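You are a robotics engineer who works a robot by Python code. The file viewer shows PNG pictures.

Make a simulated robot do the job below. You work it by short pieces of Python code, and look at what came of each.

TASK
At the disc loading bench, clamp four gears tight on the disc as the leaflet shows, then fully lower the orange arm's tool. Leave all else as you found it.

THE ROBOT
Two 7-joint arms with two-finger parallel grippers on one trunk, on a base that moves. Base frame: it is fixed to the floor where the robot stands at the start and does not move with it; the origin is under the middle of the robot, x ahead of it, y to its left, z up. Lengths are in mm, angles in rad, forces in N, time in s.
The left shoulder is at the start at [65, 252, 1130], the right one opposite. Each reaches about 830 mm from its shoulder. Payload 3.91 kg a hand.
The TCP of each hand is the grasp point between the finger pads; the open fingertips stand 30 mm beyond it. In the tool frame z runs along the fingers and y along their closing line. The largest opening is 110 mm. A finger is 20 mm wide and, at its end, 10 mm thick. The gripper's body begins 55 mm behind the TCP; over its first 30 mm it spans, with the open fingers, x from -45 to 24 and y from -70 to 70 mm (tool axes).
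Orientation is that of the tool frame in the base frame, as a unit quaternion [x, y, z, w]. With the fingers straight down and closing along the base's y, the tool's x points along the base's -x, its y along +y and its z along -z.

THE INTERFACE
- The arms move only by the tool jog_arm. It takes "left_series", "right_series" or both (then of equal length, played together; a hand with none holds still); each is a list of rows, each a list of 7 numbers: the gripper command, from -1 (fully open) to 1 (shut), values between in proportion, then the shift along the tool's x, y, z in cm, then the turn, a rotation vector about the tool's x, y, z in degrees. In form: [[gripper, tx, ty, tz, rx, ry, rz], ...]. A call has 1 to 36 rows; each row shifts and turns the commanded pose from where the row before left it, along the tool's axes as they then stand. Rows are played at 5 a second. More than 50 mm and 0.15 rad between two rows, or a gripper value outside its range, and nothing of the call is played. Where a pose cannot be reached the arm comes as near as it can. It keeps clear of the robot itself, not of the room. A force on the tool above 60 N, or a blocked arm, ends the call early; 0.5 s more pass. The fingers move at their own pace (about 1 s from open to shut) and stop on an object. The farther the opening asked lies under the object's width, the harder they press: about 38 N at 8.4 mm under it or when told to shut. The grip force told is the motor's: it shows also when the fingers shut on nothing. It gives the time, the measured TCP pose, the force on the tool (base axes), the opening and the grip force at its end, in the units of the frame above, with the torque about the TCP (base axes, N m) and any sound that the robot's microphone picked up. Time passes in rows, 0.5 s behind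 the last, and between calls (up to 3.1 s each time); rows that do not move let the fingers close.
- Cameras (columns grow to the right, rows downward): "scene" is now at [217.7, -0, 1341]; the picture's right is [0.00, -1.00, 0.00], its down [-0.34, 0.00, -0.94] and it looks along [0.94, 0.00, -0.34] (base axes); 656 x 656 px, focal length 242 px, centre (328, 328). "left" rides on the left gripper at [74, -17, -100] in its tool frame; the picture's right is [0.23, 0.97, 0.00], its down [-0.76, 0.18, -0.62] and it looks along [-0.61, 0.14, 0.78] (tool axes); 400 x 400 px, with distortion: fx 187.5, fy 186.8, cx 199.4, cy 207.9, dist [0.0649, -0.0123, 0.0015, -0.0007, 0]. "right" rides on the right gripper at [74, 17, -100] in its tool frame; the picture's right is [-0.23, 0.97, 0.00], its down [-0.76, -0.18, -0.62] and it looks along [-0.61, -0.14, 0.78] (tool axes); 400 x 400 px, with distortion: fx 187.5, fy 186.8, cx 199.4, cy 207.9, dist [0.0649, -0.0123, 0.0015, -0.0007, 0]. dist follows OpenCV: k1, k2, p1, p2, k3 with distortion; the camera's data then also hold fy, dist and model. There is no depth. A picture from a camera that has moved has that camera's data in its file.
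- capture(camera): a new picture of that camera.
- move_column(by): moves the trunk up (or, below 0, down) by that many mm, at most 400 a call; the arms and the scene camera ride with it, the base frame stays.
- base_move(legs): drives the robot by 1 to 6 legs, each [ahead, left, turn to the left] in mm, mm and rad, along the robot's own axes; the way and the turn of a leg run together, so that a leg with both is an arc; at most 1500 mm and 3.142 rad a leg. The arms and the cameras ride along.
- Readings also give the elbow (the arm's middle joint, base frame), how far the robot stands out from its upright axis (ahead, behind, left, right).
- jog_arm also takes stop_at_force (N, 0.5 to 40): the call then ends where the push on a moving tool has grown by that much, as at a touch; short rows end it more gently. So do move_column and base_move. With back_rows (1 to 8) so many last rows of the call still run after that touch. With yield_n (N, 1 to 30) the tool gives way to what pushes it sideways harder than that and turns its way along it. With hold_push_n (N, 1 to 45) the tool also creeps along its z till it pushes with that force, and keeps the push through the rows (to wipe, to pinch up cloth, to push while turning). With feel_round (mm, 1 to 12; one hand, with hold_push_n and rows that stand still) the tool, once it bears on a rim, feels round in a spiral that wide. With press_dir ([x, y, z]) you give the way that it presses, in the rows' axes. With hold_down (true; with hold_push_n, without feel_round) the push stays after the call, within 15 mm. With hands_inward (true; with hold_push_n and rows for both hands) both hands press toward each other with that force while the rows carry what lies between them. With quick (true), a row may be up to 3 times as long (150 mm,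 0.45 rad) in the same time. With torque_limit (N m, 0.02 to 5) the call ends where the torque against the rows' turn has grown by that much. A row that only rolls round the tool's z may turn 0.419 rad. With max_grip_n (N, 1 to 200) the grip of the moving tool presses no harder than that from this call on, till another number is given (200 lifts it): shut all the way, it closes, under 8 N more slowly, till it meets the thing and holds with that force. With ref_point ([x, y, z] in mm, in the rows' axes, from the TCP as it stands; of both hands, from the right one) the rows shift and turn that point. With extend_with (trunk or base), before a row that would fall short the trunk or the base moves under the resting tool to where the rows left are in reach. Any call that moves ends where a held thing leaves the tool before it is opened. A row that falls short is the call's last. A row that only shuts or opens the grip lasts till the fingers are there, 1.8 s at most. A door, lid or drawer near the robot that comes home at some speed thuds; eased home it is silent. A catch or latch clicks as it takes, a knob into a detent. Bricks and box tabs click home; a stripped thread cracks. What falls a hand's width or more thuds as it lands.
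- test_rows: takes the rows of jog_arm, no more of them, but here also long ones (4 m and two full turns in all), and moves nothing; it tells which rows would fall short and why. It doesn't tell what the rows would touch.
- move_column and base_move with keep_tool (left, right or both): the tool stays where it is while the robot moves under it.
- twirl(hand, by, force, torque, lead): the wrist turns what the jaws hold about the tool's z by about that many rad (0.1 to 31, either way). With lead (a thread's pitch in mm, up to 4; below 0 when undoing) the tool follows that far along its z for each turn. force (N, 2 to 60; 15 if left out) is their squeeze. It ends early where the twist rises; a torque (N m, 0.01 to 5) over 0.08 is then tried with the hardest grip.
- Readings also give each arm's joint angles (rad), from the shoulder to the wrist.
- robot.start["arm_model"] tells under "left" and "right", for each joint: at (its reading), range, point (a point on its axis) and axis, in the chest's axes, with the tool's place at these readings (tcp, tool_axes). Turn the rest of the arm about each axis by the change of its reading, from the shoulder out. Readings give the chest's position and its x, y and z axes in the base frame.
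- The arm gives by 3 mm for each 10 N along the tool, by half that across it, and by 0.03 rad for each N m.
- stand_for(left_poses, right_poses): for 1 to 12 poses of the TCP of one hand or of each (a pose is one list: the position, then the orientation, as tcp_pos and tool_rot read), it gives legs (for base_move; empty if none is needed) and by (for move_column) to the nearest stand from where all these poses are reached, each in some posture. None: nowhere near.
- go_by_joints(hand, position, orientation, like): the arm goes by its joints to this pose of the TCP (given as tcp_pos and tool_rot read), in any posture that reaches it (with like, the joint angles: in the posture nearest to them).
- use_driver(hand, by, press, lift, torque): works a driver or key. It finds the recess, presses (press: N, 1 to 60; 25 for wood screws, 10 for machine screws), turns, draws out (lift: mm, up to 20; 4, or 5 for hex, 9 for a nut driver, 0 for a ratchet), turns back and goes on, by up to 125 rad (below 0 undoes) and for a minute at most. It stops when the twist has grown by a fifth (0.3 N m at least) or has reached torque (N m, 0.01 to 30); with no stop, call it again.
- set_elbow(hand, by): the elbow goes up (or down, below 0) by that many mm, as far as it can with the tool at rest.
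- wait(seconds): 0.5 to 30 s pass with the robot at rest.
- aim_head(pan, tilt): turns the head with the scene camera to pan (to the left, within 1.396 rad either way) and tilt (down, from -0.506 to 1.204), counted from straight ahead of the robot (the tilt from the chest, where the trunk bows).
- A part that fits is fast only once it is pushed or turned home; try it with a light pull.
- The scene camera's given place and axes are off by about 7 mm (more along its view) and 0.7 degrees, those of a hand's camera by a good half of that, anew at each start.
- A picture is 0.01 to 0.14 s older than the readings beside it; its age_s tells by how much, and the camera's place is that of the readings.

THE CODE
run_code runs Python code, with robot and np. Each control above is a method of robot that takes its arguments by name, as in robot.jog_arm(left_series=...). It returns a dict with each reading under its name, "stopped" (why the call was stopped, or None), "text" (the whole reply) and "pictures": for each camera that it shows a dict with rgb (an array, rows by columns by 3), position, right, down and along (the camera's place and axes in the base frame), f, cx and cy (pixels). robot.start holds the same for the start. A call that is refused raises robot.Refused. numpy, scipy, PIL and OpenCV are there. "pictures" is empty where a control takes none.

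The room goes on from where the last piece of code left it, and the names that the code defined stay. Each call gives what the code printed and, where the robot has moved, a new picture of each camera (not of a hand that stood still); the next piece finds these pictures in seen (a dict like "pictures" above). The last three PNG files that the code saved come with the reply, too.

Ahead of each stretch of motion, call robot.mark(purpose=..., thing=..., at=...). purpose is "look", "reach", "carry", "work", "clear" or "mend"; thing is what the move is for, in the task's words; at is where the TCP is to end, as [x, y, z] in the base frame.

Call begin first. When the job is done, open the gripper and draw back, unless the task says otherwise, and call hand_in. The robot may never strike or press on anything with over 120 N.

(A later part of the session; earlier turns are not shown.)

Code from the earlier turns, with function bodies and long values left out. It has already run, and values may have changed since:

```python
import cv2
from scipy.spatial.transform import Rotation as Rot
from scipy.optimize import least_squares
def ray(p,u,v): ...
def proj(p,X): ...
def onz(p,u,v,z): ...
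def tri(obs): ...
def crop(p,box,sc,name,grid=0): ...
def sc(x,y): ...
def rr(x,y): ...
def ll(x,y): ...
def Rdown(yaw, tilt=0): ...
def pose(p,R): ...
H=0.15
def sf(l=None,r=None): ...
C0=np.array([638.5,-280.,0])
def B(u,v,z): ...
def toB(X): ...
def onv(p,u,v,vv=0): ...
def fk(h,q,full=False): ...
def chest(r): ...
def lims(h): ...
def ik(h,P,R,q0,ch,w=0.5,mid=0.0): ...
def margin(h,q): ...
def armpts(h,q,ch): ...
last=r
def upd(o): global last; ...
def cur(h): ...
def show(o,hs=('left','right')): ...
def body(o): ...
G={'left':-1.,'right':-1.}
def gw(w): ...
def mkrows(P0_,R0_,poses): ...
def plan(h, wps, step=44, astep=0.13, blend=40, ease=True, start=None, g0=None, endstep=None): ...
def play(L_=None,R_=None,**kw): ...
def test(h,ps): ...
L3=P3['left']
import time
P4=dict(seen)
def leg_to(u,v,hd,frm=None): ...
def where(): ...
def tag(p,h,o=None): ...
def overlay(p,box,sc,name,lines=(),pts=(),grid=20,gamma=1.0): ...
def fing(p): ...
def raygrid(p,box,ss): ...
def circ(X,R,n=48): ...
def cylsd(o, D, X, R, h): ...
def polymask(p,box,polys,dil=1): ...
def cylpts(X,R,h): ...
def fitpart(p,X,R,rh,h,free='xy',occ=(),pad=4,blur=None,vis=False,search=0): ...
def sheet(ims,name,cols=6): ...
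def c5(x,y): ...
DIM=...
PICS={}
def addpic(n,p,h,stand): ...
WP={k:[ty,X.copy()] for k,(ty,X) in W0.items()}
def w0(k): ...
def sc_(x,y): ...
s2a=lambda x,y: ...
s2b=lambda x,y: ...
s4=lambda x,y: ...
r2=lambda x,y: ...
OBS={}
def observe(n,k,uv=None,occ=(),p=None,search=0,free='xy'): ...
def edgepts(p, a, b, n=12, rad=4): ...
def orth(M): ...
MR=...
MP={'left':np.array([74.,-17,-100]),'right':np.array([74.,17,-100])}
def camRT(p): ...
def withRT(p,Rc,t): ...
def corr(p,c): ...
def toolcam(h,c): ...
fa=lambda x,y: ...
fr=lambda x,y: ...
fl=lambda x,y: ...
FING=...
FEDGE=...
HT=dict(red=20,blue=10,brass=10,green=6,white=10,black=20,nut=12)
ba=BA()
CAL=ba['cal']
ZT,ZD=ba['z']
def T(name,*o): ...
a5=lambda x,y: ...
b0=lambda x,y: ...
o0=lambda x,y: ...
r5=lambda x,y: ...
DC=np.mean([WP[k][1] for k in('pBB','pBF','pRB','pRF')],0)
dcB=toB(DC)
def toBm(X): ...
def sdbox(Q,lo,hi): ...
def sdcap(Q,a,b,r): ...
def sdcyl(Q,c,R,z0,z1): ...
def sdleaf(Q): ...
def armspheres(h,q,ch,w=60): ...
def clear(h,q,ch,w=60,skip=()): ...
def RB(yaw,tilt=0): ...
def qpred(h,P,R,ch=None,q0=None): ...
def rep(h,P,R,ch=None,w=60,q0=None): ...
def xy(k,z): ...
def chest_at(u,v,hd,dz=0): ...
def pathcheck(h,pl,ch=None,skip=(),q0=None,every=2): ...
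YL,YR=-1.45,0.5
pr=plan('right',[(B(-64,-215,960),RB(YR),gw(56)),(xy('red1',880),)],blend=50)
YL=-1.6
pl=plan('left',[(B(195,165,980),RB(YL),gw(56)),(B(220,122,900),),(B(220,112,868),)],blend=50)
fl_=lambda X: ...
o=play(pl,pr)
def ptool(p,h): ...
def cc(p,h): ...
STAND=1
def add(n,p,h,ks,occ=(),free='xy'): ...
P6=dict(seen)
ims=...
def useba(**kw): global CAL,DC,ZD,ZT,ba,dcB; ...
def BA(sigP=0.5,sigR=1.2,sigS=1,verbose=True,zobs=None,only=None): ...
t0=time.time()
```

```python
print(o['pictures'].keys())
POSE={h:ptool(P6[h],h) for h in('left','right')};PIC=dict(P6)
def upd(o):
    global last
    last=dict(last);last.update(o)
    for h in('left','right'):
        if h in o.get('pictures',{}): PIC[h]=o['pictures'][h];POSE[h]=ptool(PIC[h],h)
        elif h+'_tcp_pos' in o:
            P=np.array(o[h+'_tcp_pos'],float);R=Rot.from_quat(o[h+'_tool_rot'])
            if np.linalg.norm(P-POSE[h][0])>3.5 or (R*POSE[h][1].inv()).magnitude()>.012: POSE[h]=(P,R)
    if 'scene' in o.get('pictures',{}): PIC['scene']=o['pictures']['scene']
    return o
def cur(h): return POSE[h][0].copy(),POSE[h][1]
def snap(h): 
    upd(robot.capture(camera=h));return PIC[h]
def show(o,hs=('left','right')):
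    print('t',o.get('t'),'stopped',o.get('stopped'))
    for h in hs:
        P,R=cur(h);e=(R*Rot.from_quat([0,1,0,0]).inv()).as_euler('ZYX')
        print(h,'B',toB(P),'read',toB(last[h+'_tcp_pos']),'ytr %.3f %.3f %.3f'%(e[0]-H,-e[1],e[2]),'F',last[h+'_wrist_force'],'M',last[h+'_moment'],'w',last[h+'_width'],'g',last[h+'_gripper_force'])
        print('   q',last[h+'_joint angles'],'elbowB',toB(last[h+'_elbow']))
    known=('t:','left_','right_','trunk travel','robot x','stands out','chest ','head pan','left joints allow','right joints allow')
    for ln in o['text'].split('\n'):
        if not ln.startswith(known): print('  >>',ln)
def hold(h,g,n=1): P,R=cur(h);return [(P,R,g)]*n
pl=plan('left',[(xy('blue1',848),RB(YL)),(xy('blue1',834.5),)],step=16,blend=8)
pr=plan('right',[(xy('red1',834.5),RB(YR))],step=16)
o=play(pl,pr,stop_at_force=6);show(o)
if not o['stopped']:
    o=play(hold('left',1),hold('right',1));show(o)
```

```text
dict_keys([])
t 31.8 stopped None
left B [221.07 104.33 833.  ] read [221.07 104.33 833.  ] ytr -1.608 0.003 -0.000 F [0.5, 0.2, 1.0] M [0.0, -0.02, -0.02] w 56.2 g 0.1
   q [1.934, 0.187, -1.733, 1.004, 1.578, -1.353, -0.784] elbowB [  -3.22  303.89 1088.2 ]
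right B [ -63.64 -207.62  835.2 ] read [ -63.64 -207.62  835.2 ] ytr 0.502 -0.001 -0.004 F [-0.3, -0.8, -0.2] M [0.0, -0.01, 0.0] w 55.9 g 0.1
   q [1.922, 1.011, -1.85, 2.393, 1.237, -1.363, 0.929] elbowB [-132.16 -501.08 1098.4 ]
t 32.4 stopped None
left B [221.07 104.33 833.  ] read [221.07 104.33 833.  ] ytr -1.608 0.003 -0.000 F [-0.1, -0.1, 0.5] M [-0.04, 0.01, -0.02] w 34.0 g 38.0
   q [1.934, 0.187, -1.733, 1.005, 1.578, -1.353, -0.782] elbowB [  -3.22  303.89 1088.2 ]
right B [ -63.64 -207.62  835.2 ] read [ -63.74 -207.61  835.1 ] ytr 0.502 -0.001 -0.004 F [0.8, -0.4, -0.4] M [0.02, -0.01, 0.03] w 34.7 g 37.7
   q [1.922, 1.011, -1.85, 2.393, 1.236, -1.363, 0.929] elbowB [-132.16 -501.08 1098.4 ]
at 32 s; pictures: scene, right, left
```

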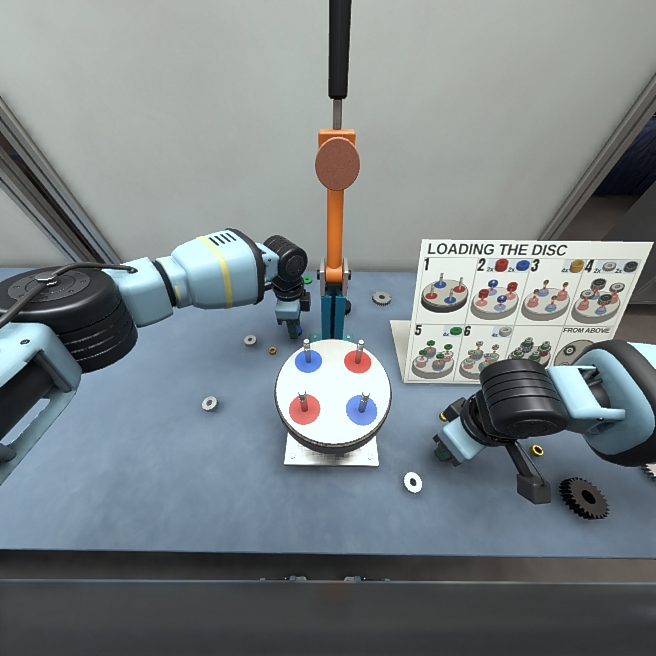

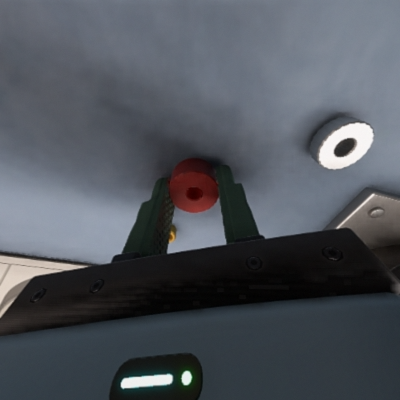

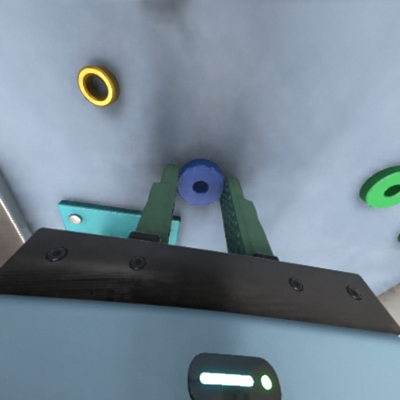

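```python
def fingocc(h,P=None,R=None,w=None,grow=0):
    if P is None: P,R=cur(h)
    w=last[h+'_width'] if w is None else w;out=[]
    for sg in(1,-1):
        y0=sg*(w/2+.9-grow)
        out.append(P+R.apply([(x,y,z) for x in(-10,10) for y in(y0,y0+sg*11) for z in(30,5)]))
        out.append(P+R.apply([(x,y,z) for x in(-10,10) for y in(y0,y0+sg*17) for z in(12,-50)]))
    out.append(P+R.apply([(x,y,z) for x in(-45,24) for y in(-70,70) for z in(-54,-62)]))
    return out
HELD={}
def inhand(h,ty,ztop=None,free='xyRr',p=None):
    # part's top centre in the tool frame; ztop: world z of its top (resting), else from the earlier measure
    p=p or snap(h);P,R=ptool(p,h);q=cc(p,h);R_,rh,hh=DIM[ty]
    if ztop is None: X=P+R.apply(HELD[h]['top'])
    else:
        d=R.apply([0,0,1]);X=P+d*(ztop-P[2])/d[2]
    f=fitpart(q,X,R_,rh,hh,free,fingocc(h,P,R),vis=330,search=3)
    t=R.inv().apply(f['X']-P);print(h,ty,'top in tool',t,np.round([f['R'],f['r'],f['h'],f['rms']],2))
    HELD[h]=dict(ty=ty,top=t,axis=R.inv().apply([0,0,-1]) if ztop is not None else HELD[h]['axis'],h=hh);return f['im']
ims=[inhand('left','blue',WP['blue1'][1][2]),inhand('right','red',WP['red1'][1][2])]
for h in('left','right'): print(h,toB(cur(h)[0]),toB(last[h+'_tcp_pos']))
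ims2=add('R7',PIC['right'],'right',['nutR'],free='xyRr')+add('L7',PIC['left'],'left',['brassL'],free='xyRr')
sheet(ims+ims2,'a.png')
```

```text
left blue top in tool [-0.5   0.23 23.36] [18.35  5.77 10.    8.96]
right red top in tool [ 0.07 -0.3  15.78] [18.6   6.18 20.    8.95]
left [220.99 104.39 834.77] [221.07 104.33 833.  ]
right [ -63.98 -206.72  837.02] [ -63.74 -207.61  835.1 ]
R7 nutR moved [-0.2   1.86  0.  ] [14.52  5.92 12.   13.68]
L7 brassL moved [ 0.19 -0.52  0.  ] [ 8.22  6.02 10.   17.86]
at 32 s; pictures: a.png
```

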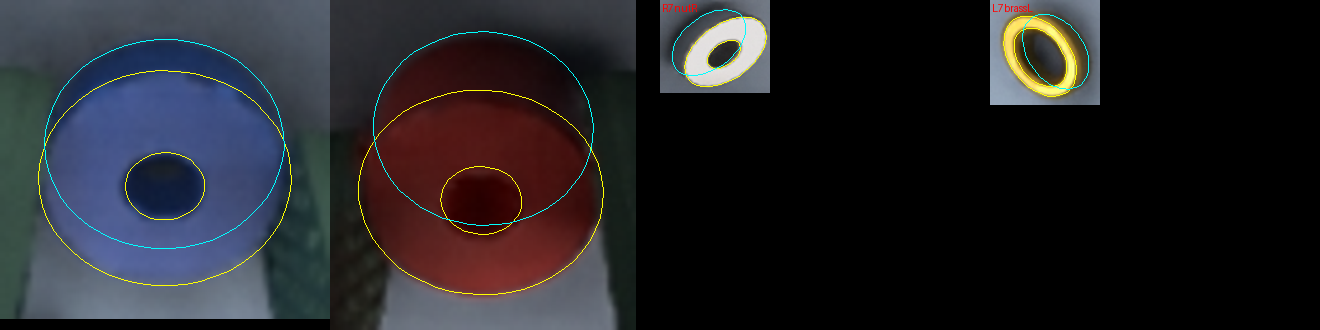

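```python
im=inhand('right','red',WP['red1'][1][2],'xyRrh',p=PIC['right']);im.save('a.png')
ZS=1001.5
def over(h,k,zbot,R):
    # TCP pose that puts the held part's bottom centre at zbot on the axis of stud k
    hd=HELD[h];b=hd['top']+hd['axis']*hd['h'];return xy(k,zbot)-R.apply(b)
def levelR(h,yaw):
    # tool orientation at this yaw with the held part's axis vertical
    hd=HELD[h];tl=np.arctan2(hd['axis'][0],hd['axis'][2]);R=RB(yaw,tl)
    a=R.apply(hd['axis']);return Rot.from_rotvec(np.cross(a,[0,0,-1]))*R
Rr_=levelR('right',.6);Ph=over('right','pRB',ZS+14,Rr_)
pr=plan('right',[(xy('red1',900),),(B(-40,-170,1075),Rr_),(Ph+[0,0,22],),(Ph,)],blend=45)
pl=plan('left',[(B(220,112,870),),(B(195,175,960),),(B(70,230,1060),RB(-.7))],blend=40)
pathcheck('left',pl);pathcheck('right',pr)
robot.mark(purpose='carry',thing='red spacer to the rear red stud',at=fl_(over('right','pRB',ZD,Rr_)))
o=play(pl,pr);show(o)
```

```text
right red top in tool [-0.46 -0.31 15.78] [18.17  5.93 23.62  8.86]
left rows 13 ikerr 0.0 marg 0.33 {'column': (26, 'fore', (220, 108, 853)), 'orange': (48, 'fore', (220, 108, 853))}
right rows 12 ikerr 0.0 marg 0.07 {'disc': (15, 'fing', (31, -31, 1051)), 'orange': (56, 'hand', (31, -31, 1051)), 'column': (65, 'hand', (31, -31, 1051))}
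t 35.2 stopped None
left B [  68.32  229.87 1060.2 ] read [  68.32  229.87 1060.2 ] ytr -0.701 -0.004 0.005 F [-0.2, 0.1, 0.2] M [0.02, -0.02, 0.02] w 34.0 g 38.2
   q [2.37, 0.791, -1.613, 1.89, 1.843, -1.681, 0.407] elbowB [ -91.75  489.   1211.3 ]
right B [  32.22  -31.06 1048.8 ] read [  32.22  -31.06 1048.8 ] ytr 0.605 -0.003 0.003 F [-0.5, 0.0, -1.2] M [0.01, -0.03, 0.01] w 34.7 g 38.3
   q [2.328, 0.403, -1.559, 1.862, 1.855, -1.613, 0.866] elbowB [ -25.71 -335.42 1216.5 ]
at 35 s; pictures: scene, right, left, a.png
```

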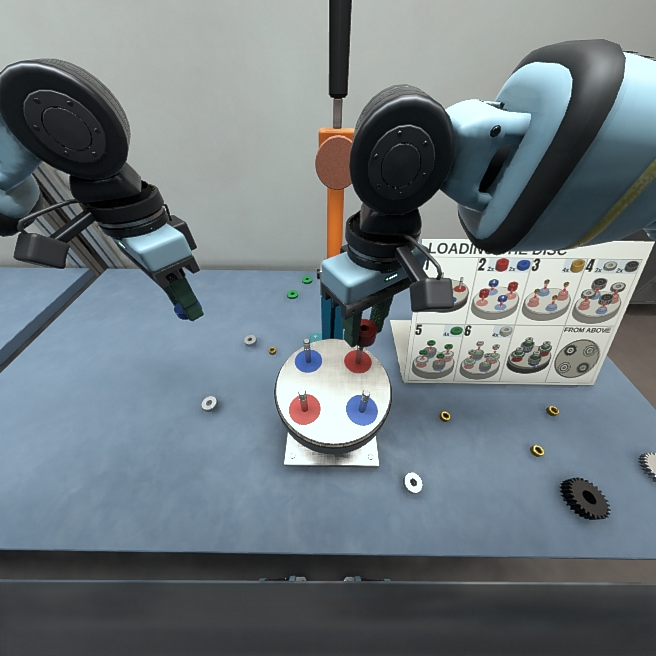

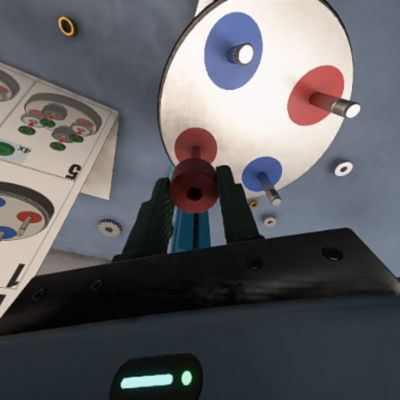

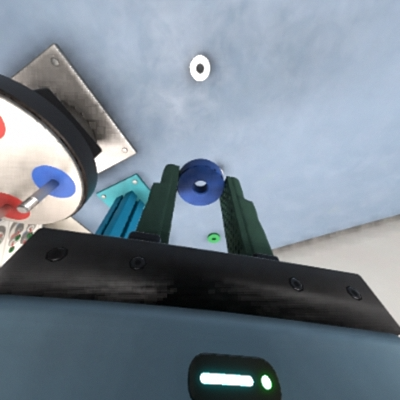

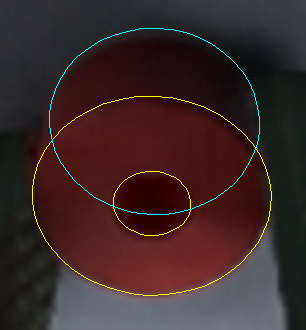

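```python
def heldocc(h,p):
    if h not in HELD: return []
    P,R=ptool(p,h);hd=HELD[h];return [cylpts(P+R.apply(hd['top']),DIM[hd['ty']][0]+1,hd['h']+2)]
pr8=snap('right');pl8=snap('left')
ims=add('R8',pr8,'right',['pBB','pBF','pRF','pRB','brass1','nutL2','white2'],occ=heldocc('right',pr8)+fingocc('right'))
ims+=add('L8',pl8,'left',['pBB','nutL','g1'],occ=heldocc('left',pl8)+fingocc('left'))
sheet([i.resize((i.size[0]*2,i.size[1]*2)) for i in ims],'a.png')
useba(only=('R6','R7','R8','L6','L7','L8'))
for k in('pBB','pBF','pRB','pRF'): print(k,toB(WP[k][1]))
q=ba['cams']['R8'];ls=[]
for k in('pBB','pBF','pRB','pRF'): ls+=[(circ(xy(k,ZS),5),'lime'),(circ(xy(k,ZD),5),'lime'),(circ(xy(k,ZD),23),'yellow')]
overlay(q,(150,0,370,230),6,'b.png',ls)
print(toB(cur('right')[0]))
```

```text
R8 pBB moved [-0.49 -0.11  0.  ] [22.54  0.    0.   10.5 ]
R8 pBF moved [-0.39 -0.42  0.  ] [22.71  0.    0.   20.67]
R8 pRF moved [-0.67 -0.1   0.  ] [22.72  0.    0.   15.65]
R8 pRB moved [-0.36 -0.28  0.  ] [22.6   0.    0.   10.88]
R8 brass1 moved [0.46 0.41 0.  ] [ 8.5   5.6  10.   10.13]
R8 nutL2 moved [-0.15  0.    0.  ] [15.    5.2  12.    7.38]
R8 white2 moved [1.11 0.28 0.  ] [27.   9.  10.   6.7]
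L8 pBB moved [-0.08  0.44  0.  ] [22.75  0.    0.   28.96]
L8 nutL moved [-0.33  0.55  0.  ] [15.    5.2  12.   15.07]
L8 g1 moved [0. 0. 0.] [17.5   5.5   6.    1.01]
scene [ 3.84 -3.65 10.11 -5.47  2.38 -4.54] +- [0.48 0.67 0.67 0.93 1.   0.88]
left [-1.9  -1.14  2.87  0.3   5.64  3.51] +- [0.19 0.42 0.67 1.14 1.04 0.91]
right [ 3.49 -0.98  2.81  3.42  5.06  2.67] +- [0.22 0.44 0.66 1.09 1.07 0.99]
z [802.31 951.61] +- [0.79 0.72]
fg [ 0.12 -0.46  0.93] +- [0.63 0.11 0.2 ]
ht [-0.77 -0.61 -1.25  0.83  0.1  -0.82  2.52] +- [0.39 0.41 0.34 0.48 0.53 0.47 0.37]
('st', 0) [0.69 0.32 1.28] +- [0.46 0.46 0.65]
('st', 1) [-0. -0. -0.] +- [0.01 0.01 0.01]
L6 rms px 0.04 [ 0.19  0.68  0.13 -0.72  0.48  0.17]
L7 rms px 0.01 [-0.01 -0.25 -0.16  0.21 -0.06  0.07]
L8 rms px 0.08 [-0.28  0.1   0.07 -0.25 -0.27 -0.32]
R6 rms px 0.13 [ 0.45 -0.45  0.58  0.21  0.57 -0.35]
R7 rms px 0.05 [-0.55 -0.51  0.26  0.3  -0.51 -0.39]
R8 rms px 0.10 [ 0.14  0.46  0.11  0.58 -0.68  0.83]
pBB [ 32.12  50.25 951.61]
pBF [-49.74 -30.88 951.61]
pRB [ 31.73 -31.36 951.61]
pRF [-49.4   50.53 951.61]
[  31.21  -32.12 1049.74]
at 35 s; pictures: a.png, b.png
```

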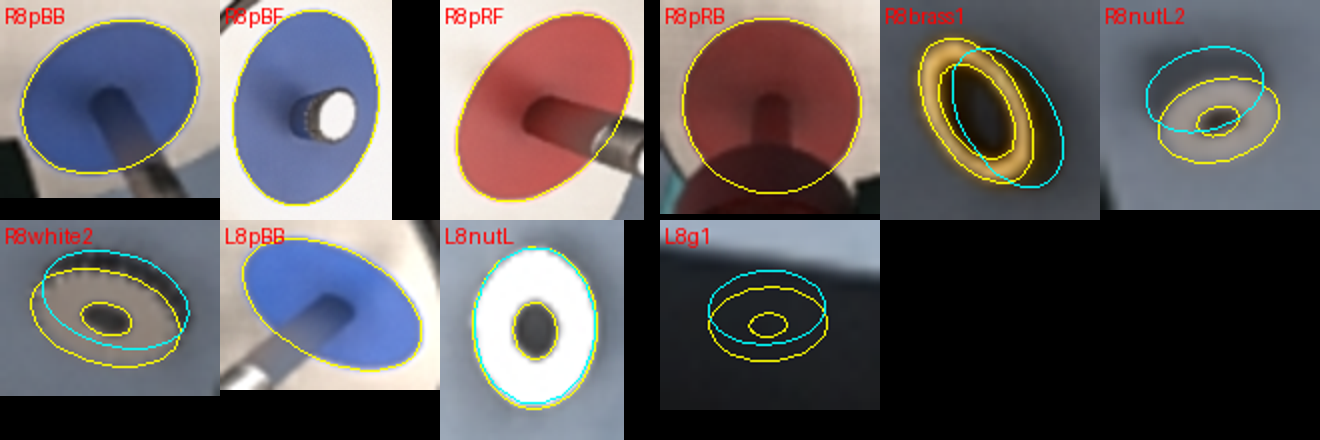

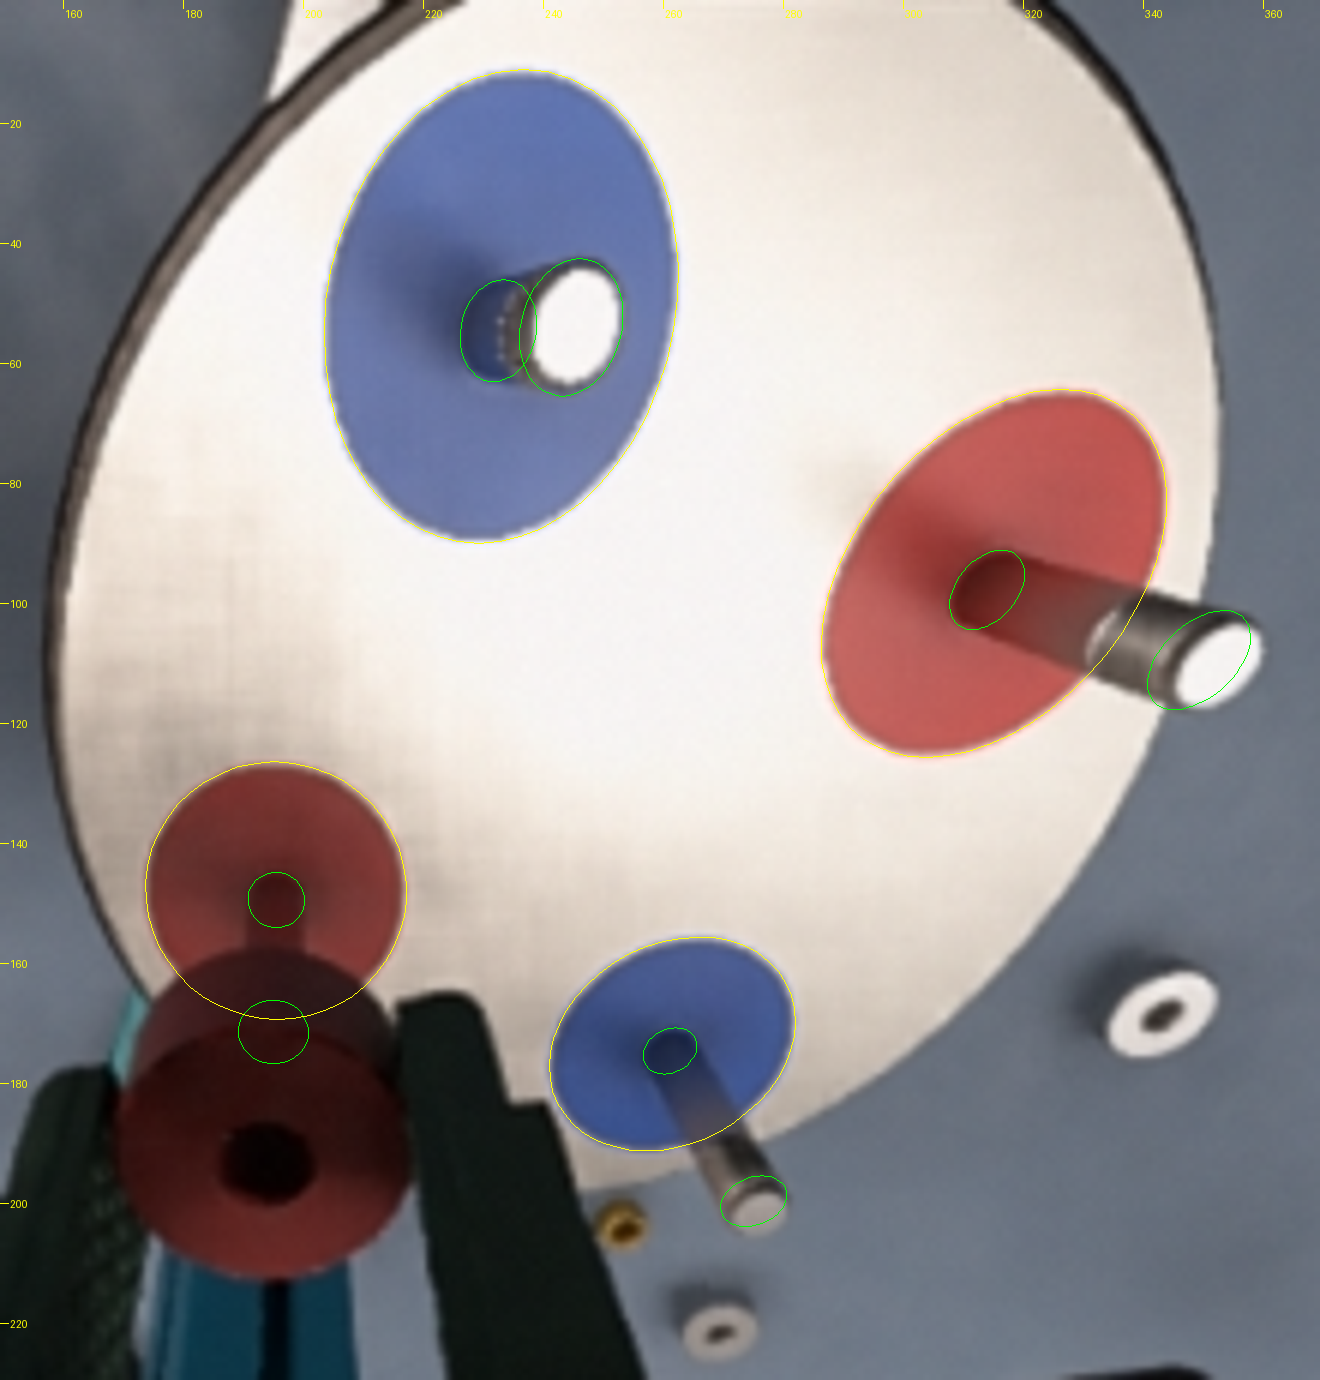

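```python
del OBS[('L8','g1')];ZS=1004.
def truetool(h,q):
    # tool pose in the map from a located (corrected) camera q
    Rc,t=camRT(q);tc=toolcam(h,CAL[h]);Rm,tm=camRT(tc);Rt=Rc@Rm.T;return t-Rt@tm,Rot.from_matrix(Rt)
def insert(h,k,zseat,q=None,force=7,extra=2.5,dxy=(0,0)):
    P,R=cur(h);Pt,Rt=truetool(h,q) if q is not None else (P,R)
    hd=HELD[h];Rl=Rot.from_rotvec(np.cross(Rt.apply(hd['axis']),[0,0,-1]))*Rt
    off=P-Pt+[dxy[0],dxy[1],0];Rc=Rl*Rt.inv()*R
    a=over(h,k,ZS+4,Rl)+off;b=over(h,k,zseat-extra,Rl)+off
    print('shift',toB(a)-toB(P),'turn',(Rc*R.inv()).as_rotvec()*1000)
    if a[2]>P[2]-2: a[2]=P[2]-2
    ps=[(a,Rc,G[h])]+plan(h,[(b,)],step=5,ease=False,start=(a,Rc))
    o=play(**{('L_' if h=='left' else 'R_'):ps},stop_at_force=force);show(o,[h])
    P2_,R2_=cur(h);bot=P2_+R2_.apply(hd['top']+hd['axis']*hd['h']);print('bottom at',toB(bot),'seat',zseat);return o,bot[2]
o,zb=insert('right','pRB',ZD,ba['cams']['R8'])
```

```text
shift [-0.36  0.59 -6.13] turn [-2.07 -3.   -0.  ]
t 38.2 stopped None
right B [ 32.33 -29.66 986.6 ] read [ 32.33 -29.66 986.6 ] ytr 0.602 0.007 0.002 F [2.9, 2.9, 1.6] M [-0.01, -0.06, 0.05] w 34.7 g 38.3
   q [2.239, 0.41, -1.641, 1.915, 1.733, -1.513, 0.895] elbowB [ -18.48 -335.1  1187.8 ]
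bottom at [ 33.05 -29.45 950.83] seat 951.6051535729033
at 38 s; pictures: scene, right
```

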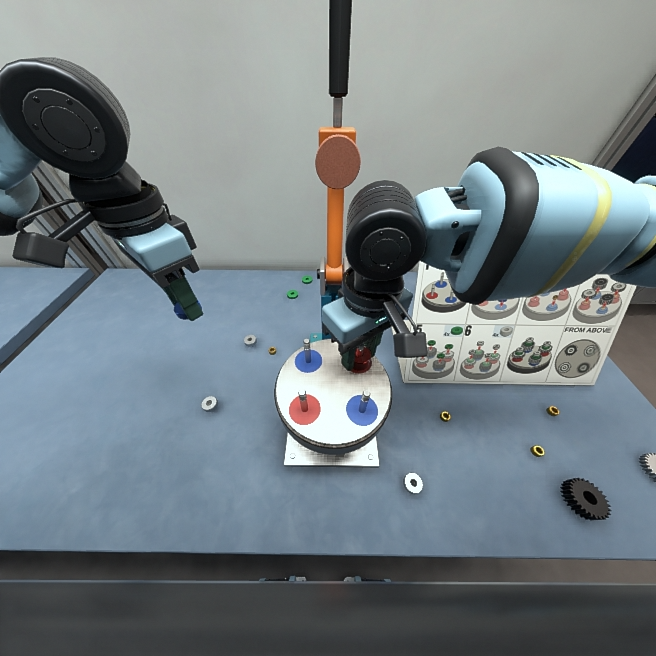

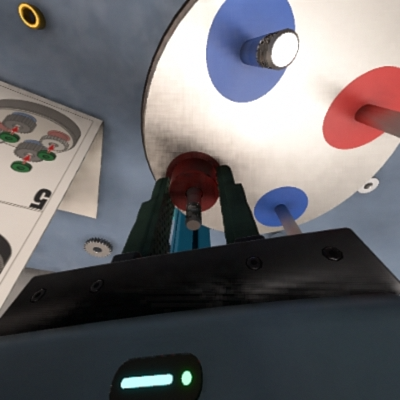

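```python
def look(h,ks,p=None,occ=None,free='xy',name=None):
    p=p or snap(h);q=cc(p,h);ims=[];out={}
    if occ is None: occ=(heldocc(h,p)+fingocc(h)) if h!='scene' else []
    for k in ks:
        ty,X=WP[k];R_,rh,hh=DIM[ty];oc=list(occ)+([cylpts(X+[0,0,54],6,54)] if ty=='patch' else [])
        f=fitpart(q,X,R_,rh,hh,free+('R' if ty=='patch' else ''),oc,vis=200);ims.append(f['im']);out[k]=f['X']
        print(h,k,'B',toB(f['X']),'moved',toB(f['X'])-toB(X),np.round([f['R'],f['r'],f['h'],f['rms']],2))
    if name: sheet(ims,name)
    return out
look('right',['pBB','pBF','pRF']);print(toB(cur('right')[0]));look('scene',['pBB','pBF','pRF'])
crop(PIC['right'],(140,130,320,250),6,'a.png')
```

```text
right pBB B [ 31.52  50.31 951.61] moved [-0.6   0.05  0.  ] [22.71  0.    0.    6.89]
right pBF B [-50.5  -31.01 951.61] moved [-0.76 -0.14  0.  ] [22.78  0.    0.    9.64]
right pRF B [-50.19  50.69 951.61] moved [-0.79  0.15  0.  ] [22.8   0.    0.   11.24]
[ 31.22 -31.34 986.37]
scene pBB B [ 31.94  49.68 951.61] moved [-0.18 -0.58  0.  ] [22.53  0.    0.   17.16]
scene pBF B [-50.3  -31.48 951.61] moved [-0.55 -0.61  0.  ] [22.6   0.    0.   30.81]
scene pRF B [-49.77  50.12 951.61] moved [-0.37 -0.41  0.  ] [22.47  0.    0.   30.57]
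at 38 s; pictures: a.png
```

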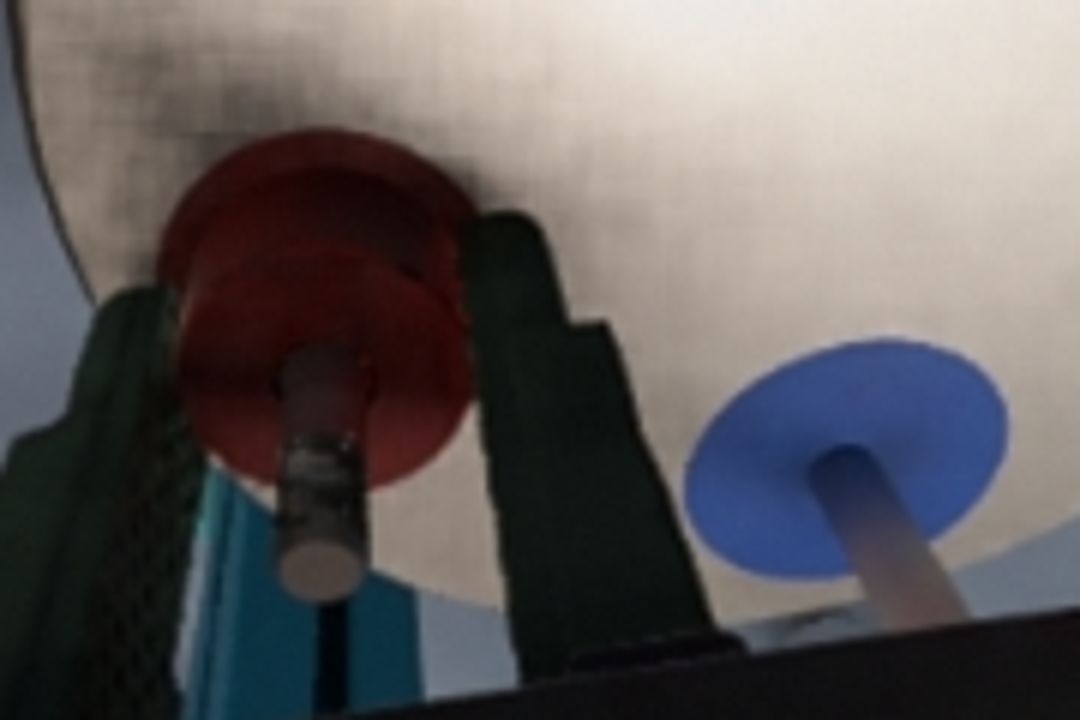

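```python
DIM['patch']=(22.7,0,0)
def letgo(h,w,ztop=1062,n=2):
    P,R=cur(h);g=gw(w);return [(P,R,g)]*n,(P,R),g
robot.mark(purpose='clear',thing='red spacer',at=fl_(B(-60,-300,1100)))
o=play(R_=hold('right',gw(48)));HELD.pop('right')
P,R=cur('right')
pr=plan('right',[(P+[0,0,85],),(B(-60,-280,1100),RB(.3),gw(56))],blend=30)
Rl_=levelR('left',-.6);Ph=over('left','pBB',ZS+13,Rl_)
pl=hold('left',1,5)+plan('left',[(Ph+[0,0,20],Rl_),(Ph,)],blend=20)
pathcheck('left',pl);pathcheck('right',pr)
print([round(float(np.linalg.norm(a[0]-b[0]))) for a,b in zip(pl,pr+[pr[-1]]*9)])
robot.mark(purpose='carry',thing='blue spacer to the rear blue stud',at=fl_(over('left','pBB',ZD,Rl_)))
o=play(pl,pr);show(o)
p9=snap('left')
ims=add('L9',p9,'left',['pBB','pBF','pRF'],occ=heldocc('left',p9)+fingocc('left'))
useba(only=('L9',));sheet([i.resize((i.size[0]*2,i.size[1]*2)) for i in ims],'a.png')
```

```text
left rows 13 ikerr 0.0 marg 0.32 {'disc': (14, 'fing', (31, 50, 1050)), 'orange': (57, 'hand', (32, 54, 1069)), 'column': (66, 'hand', (31, 50, 1050))}
right rows 11 ikerr 0.0 marg 0.13 {'column': (43, 'hand', (31, -31, 1004)), 'orange': (50, 'fore', (31, -31, 1004)), 'disc': (-31, 'fing', (31, -31, 1004))}
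[271, 266, 276, 311, 351, 375, 386, 391, 385, 367, 349, 345, 346]
t 42.1 stopped None
left B [  30.35   48.91 1049.  ] read [  30.35   48.91 1049.  ] ytr -0.600 0.005 -0.003 F [0.1, 0.7, -0.6] M [0.01, -0.01, 0.01] w 34.0 g 38.3
   q [2.36, 0.333, -1.604, 1.817, 1.873, -1.562, 0.876] elbowB [ -27.68  353.51 1229.1 ]
right B [ -61.63 -279.33 1098.2 ] read [ -61.63 -279.33 1098.2 ] ytr 0.298 0.001 -0.004 F [-0.8, 0.7, -0.1] M [0.03, -0.04, 0.01] w 56.0 g 0.0
   q [2.461, 1.222, -1.45, 2.295, 2.026, -1.852, 0.852] elbowB [-205.88 -536.46 1191.8 ]
L9 pBB moved [1.   1.23 0.  ] [22.36  0.    0.   18.69]
L9 pBF moved [1.12 1.95 0.  ] [22.27  0.    0.   19.13]
L9 pRF moved [1.41 1.63 0.  ] [22.34  0.    0.   20.91]
scene [ 3.75 -3.75 10.17 -5.58  2.37 -4.57] +- [0.47 0.68 0.67 0.94 1.   0.88]
left [-1.95 -1.12  2.67  0.36  5.81  3.18] +- [0.19 0.42 0.67 1.18 1.03 0.9 ]
right [ 3.54 -0.97  2.85  3.39  4.98  2.78] +- [0.22 0.44 0.66 1.09 1.07 0.99]
z [802.26 951.56] +- [0.78 0.71]
fg [ 0.15 -0.45  0.98] +- [0.63 0.11 0.2 ]
ht [-0.78 -0.56 -1.2   0.73  0.1  -0.8   2.51] +- [0.39 0.41 0.34 0.49 0.53 0.47 0.37]
('st', 0) [0.71 0.5  1.28] +- [0.45 0.46 0.66]
('st', 1) [-0. -0. -0.] +- [0.01 0.01 0.01]
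L9 rms px 0.09 [-1.09 -0.18 -0.74  0.63 -0.93 -1.1 ]
at 42 s; pictures: scene, right, left, a.png
```

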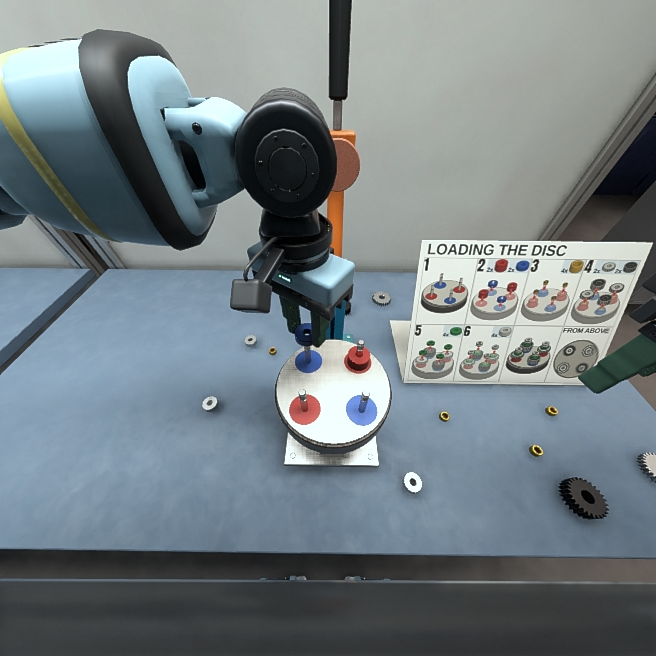

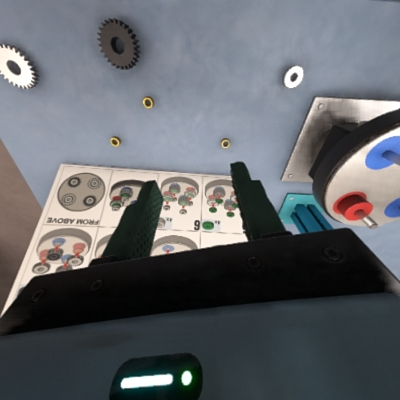

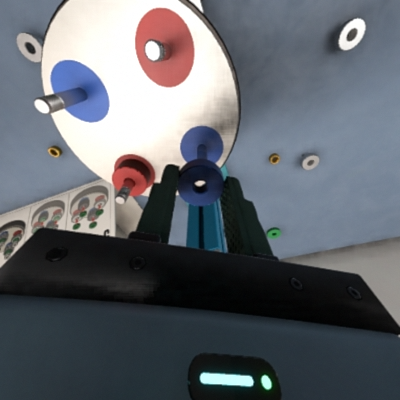

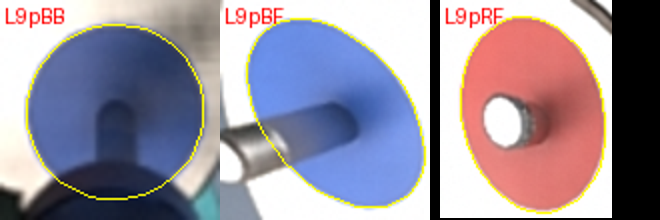

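```python
def solvecam(q,obs,sP=1.5,sR=2.):
    f=lambda c:np.r_[np.concatenate([(proj(corr(q,c),X)[0]-uv)/.15 for X,uv in obs]),c[:3]/sP,c[3:]/sR]
    o_=least_squares(f,np.zeros(6),loss='soft_l1',f_scale=2,diff_step=None,x_scale=1.);print('cam corr',o_.x,'res px',np.round(o_.fun[:-6]*.15,2));return corr(q,o_.x)
q=solvecam(cc(p9,'left'),[(WP[k][1],OBS[('L9',k)]) for k in('pBB','pBF','pRF')])
o,zb=insert('left','pBB',ZD,q)
```

```text
cam corr [-1.3  -0.16 -0.99  0.31  0.4  -1.29] res px [ 0.06 -0.01  0.01  0.02 -0.06 -0.01]
shift [-0.32  1.7  -8.2 ] turn [ 1.23 -0.03 -0.  ]
t 45.7 stopped stopped in row 13 (left hand): the force on the tool changed by as much as was asked; the commanded pose now lies on the row's line, as far along as the tool got
left B [ 31.76  51.53 984.6 ] read [ 31.76  51.53 984.6 ] ytr -0.600 0.006 -0.001 F [0.9, 0.1, 0.6] M [0.02, -0.04, 0.0] w 34.0 g 38.4
   q [2.264, 0.339, -1.684, 1.868, 1.752, -1.47, 0.906] elbowB [ -17.1   355.95 1197.4 ]
  >> stopped in row 13 (left hand): the force on the tool changed by as much as was asked; the commanded pose now lies on the row's line, as far along as the tool got
bottom at [ 32.43  51.33 951.25] seat 951.5572249477543
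at 46 s; pictures: scene, left
```

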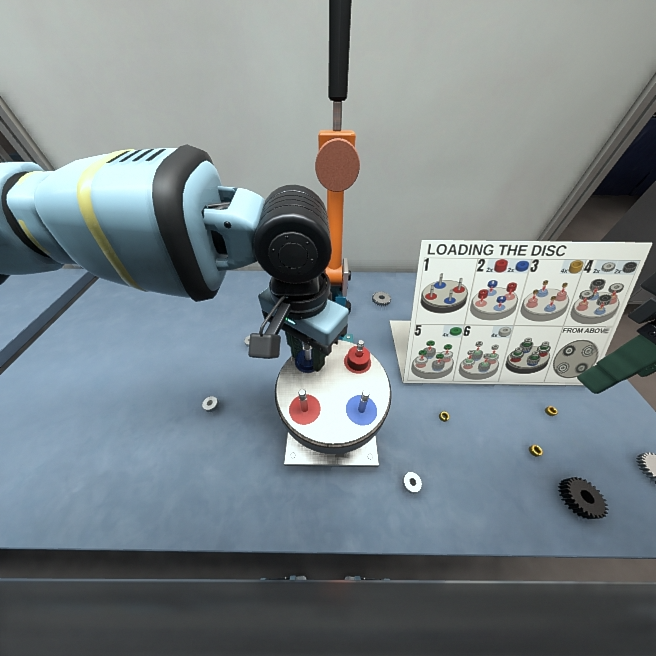

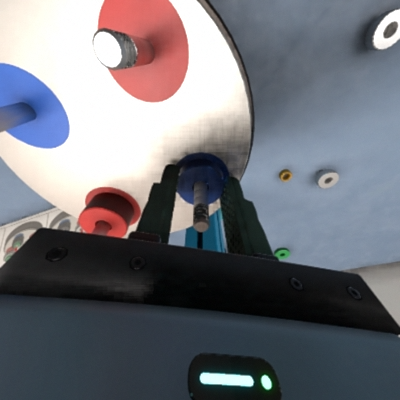

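```python
def ustand(hd,gap=35): a=abs(hd);return -207-gap-max(200*np.sin(a)+5*np.cos(a),110*np.sin(a)+45*np.cos(a))
def score(h,P,R,ch,w=56):
    q,e=qpred(h,P,R,ch)
    c=clear(h,q,ch,w);m=min([v[0] for v in c.values()]+[70]);return (m if e<.5 and q[3]>.4 and margin(h,q)>.1 else -100-e),q,c
t0=time.time()
for hd in(-.45,-.65):
  for v in(60,110,160):
    ch=chest_at(ustand(hd),v,hd);line=f'hd {hd} u {ustand(hd):.0f} v {v}: '
    for k,tls in(('blue2',(.2,.35)),('black2',(0,.3)),('g1',(.1,.2))):
        for tl in tls:
            b=max((score('left',xy(k,835),RB(yw,tl),ch,75 if k=='black2' else 54)[0],yw) for yw in(0,-.3,-.6,-.9,-1.2,-1.5))
            line+=f'{k} t{tl}: {b[0]:.0f}@{b[1]} | '
    print(line)
print(time.time()-t0)
```

```text
hd -0.45 u -333 v 60: blue2 t0.2: 32@0 | blue2 t0.35: 38@-0.3 | black2 t0: 17@0 | black2 t0.3: 40@-1.5 | g1 t0.1: 14@0 | g1 t0.2: 21@0 | 
hd -0.45 u -333 v 110: blue2 t0.2: 26@-0.3 | blue2 t0.35: 33@-0.3 | black2 t0: 15@0 | black2 t0.3: 41@-1.5 | g1 t0.1: 14@0 | g1 t0.2: 21@0 | 
hd -0.45 u -333 v 160: blue2 t0.2: -113@-0.6 | blue2 t0.35: 25@-0.6 | black2 t0: 9@0 | black2 t0.3: 40@-1.5 | g1 t0.1: -104@-0.3 | g1 t0.2: 21@0 | 
hd -0.65 u -367 v 60: blue2 t0.2: 38@0 | blue2 t0.35: 40@-0.3 | black2 t0: 17@0 | black2 t0.3: 39@-1.5 | g1 t0.1: 14@0 | g1 t0.2: 21@0 | 
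hd -0.65 u -367 v 110: blue2 t0.2: 32@0 | blue2 t0.35: 39@-0.3 | black2 t0: 17@0 | black2 t0.3: 41@-1.5 | g1 t0.1: 14@0 | g1 t0.2: 21@0 | 
hd -0.65 u -367 v 160: blue2 t0.2: 17@-0.6 | blue2 t0.35: 32@-0.3 | black2 t0: 15@0 | black2 t0.3: 42@-1.5 | g1 t0.1: 14@0 | g1 t0.2: 21@0 | 
31.38969874382019
at 46 s; pictures: none, as the robot has not moved
```

```python
cL3=cc(L3,'left')
def ony(p,u,v,y): o_,d=ray(p,u,v);return o_+d*(y-o_[1])/d[1]
for nm,(x,y) in dict(hipface=(323,718),hipfront=(462,568),hipfront2=(505,590),hipin=(597,678),torso_lo=(485,765),torso_hi=(487,1000),knee=(712,333),belly=(585,815),sideback=(110,915)).items():
    print(nm,[tuple(np.round(ony(cL3,x/5-.5,20+y/5-.5,yy)).astype(int).tolist()) for yy in(70,130,170,200,230)])
crop(np.clip(255*(P4['left']['rgb']/255.)**.6,0,255).astype(np.uint8),(0,0,200,100),5,'a.png',20)
cL4=cc(P4['left'],'left');print(tri([(cL3,142,86),(cL4,33,13)]))
```

```text
hipface [(-356, 70, 613), (-197, 130, 723), (-91, 170, 796), (-11, 200, 851), (68, 230, 906)]
hipfront [(-276, 70, 441), (-132, 130, 584), (-36, 170, 679), (36, 200, 750), (108, 230, 821)]
hipfront2 [(-189, 70, 511), (-61, 130, 640), (23, 170, 726), (87, 200, 791), (151, 230, 855)]
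hipin [(-19, 70, 681), (76, 130, 778), (139, 170, 842), (187, 200, 891), (234, 230, 939)]
torso_lo [(-99, 70, 743), (11, 130, 828), (84, 170, 884), (139, 200, 927), (194, 230, 969)]
torso_hi [(6, 70, 952), (96, 130, 997), (156, 170, 1027), (201, 200, 1049), (246, 230, 1072)]
knee [(-59, 70, 169), (43, 130, 363), (112, 170, 493), (163, 200, 590), (214, 230, 688)]
belly [(25, 70, 821), (112, 130, 891), (169, 170, 938), (212, 200, 973), (256, 230, 1008)]
sideback [(-487, 70, 798), (-303, 130, 872), (-180, 170, 922), (-88, 200, 959), (4, 230, 996)]
(array([ 329.5 ,  261.63, 1063.67]), [array([-11.4, 104.7]), array([193.8,  88.7])])
at 46 s; pictures: a.png
```

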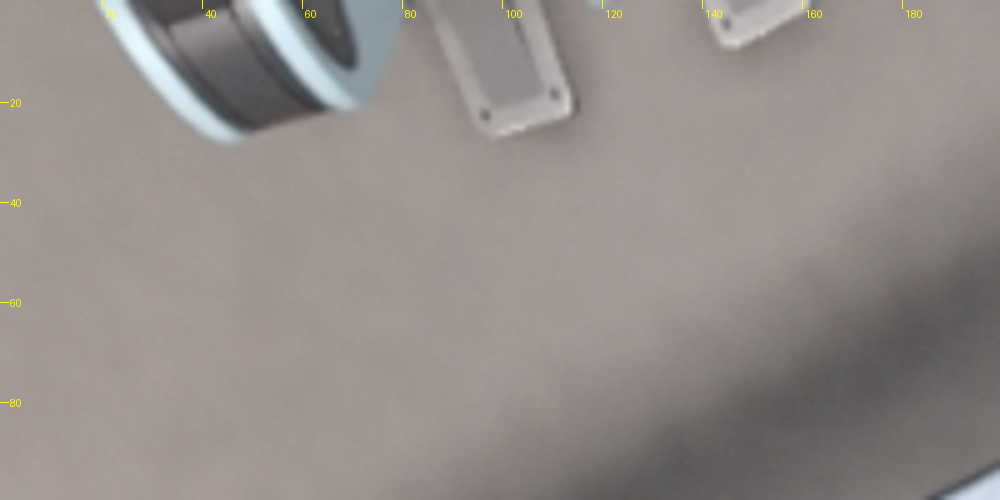

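```python
robot.mark(purpose='clear',thing='blue spacer',at=fl_(B(-60,400,1060)))
o=play(L_=hold('left',gw(48)));HELD.pop('left')
P,R=cur('left')
pl=plan('left',[(P+[0,0,85],),(B(-60,400,1060),RB(.3),gw(54))],blend=30)
pathcheck('left',pl)
o=play(L_=pl);show(o,['left'])
SE=(-367,100,-.65)
robot.mark(purpose='reach',thing='far blue spacer',at=fl_(xy('blue2',835)))
o=upd(robot.base_move(legs=[leg_to(*SE)[0]]));show(o);print(where());body(o);STAND=2
```

```text
left rows 13 ikerr 0.0 marg 0.12 {'column': (46, 'hand', (31, 51, 1003)), 'orange': (52, 'fore', (31, 51, 1003)), 'disc': (-33, 'fing', (31, 51, 1003))}
t 49.2 stopped None
left B [ -61.71  399.41 1060.7 ] read [ -61.71  399.41 1060.7 ] ytr 0.304 -0.003 -0.005 F [-0.4, -0.9, 0.3] M [-0.04, 0.01, -0.03] w 53.3 g 0.0
   q [2.438, 1.468, -1.567, 2.272, 1.869, -1.841, 1.147] elbowB [-278.89  601.84 1156.7 ]
t 51.5 stopped None
left B [ 132.72  196.27 1059.9 ] read [ 132.72  196.27 1059.9 ] ytr -0.348 -0.002 -0.002 F [0.7, -0.1, -0.7] M [0.0, 0.01, 0.02] w 53.3 g 0.1
   q [2.436, 1.466, -1.569, 2.272, 1.869, -1.841, 1.147] elbowB [  83.54  486.48 1160.1 ]
right B [-277.08 -343.05 1099.3 ] read [-277.08 -343.05 1099.3 ] ytr -0.352 0.000 -0.004 F [0.0, -0.4, 0.4] M [0.01, -0.01, -0.02] w 56.0 g 0.0
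   q [2.452, 1.223, -1.456, 2.299, 2.019, -1.847, 0.85] elbowB [-546.58 -460.69 1191.3 ]
[-369.32   97.18   -0.65]
trunk travel left (down, up) [-398.0, 116.0]
robot x, y, heading [258.8, -239.1, -0.497]
stands out [392.0, 292.0, 647.0, 622.0]
chest position [302.1, -257.4, 1143.7]
chest axes [[0.783, -0.4258, -0.4535], [0.4779, 0.8784, 0.0003], [0.3983, -0.2169, 0.8913]]
head pan, tilt [0.002, 0.852]
at 51 s; pictures: scene, right, left
```

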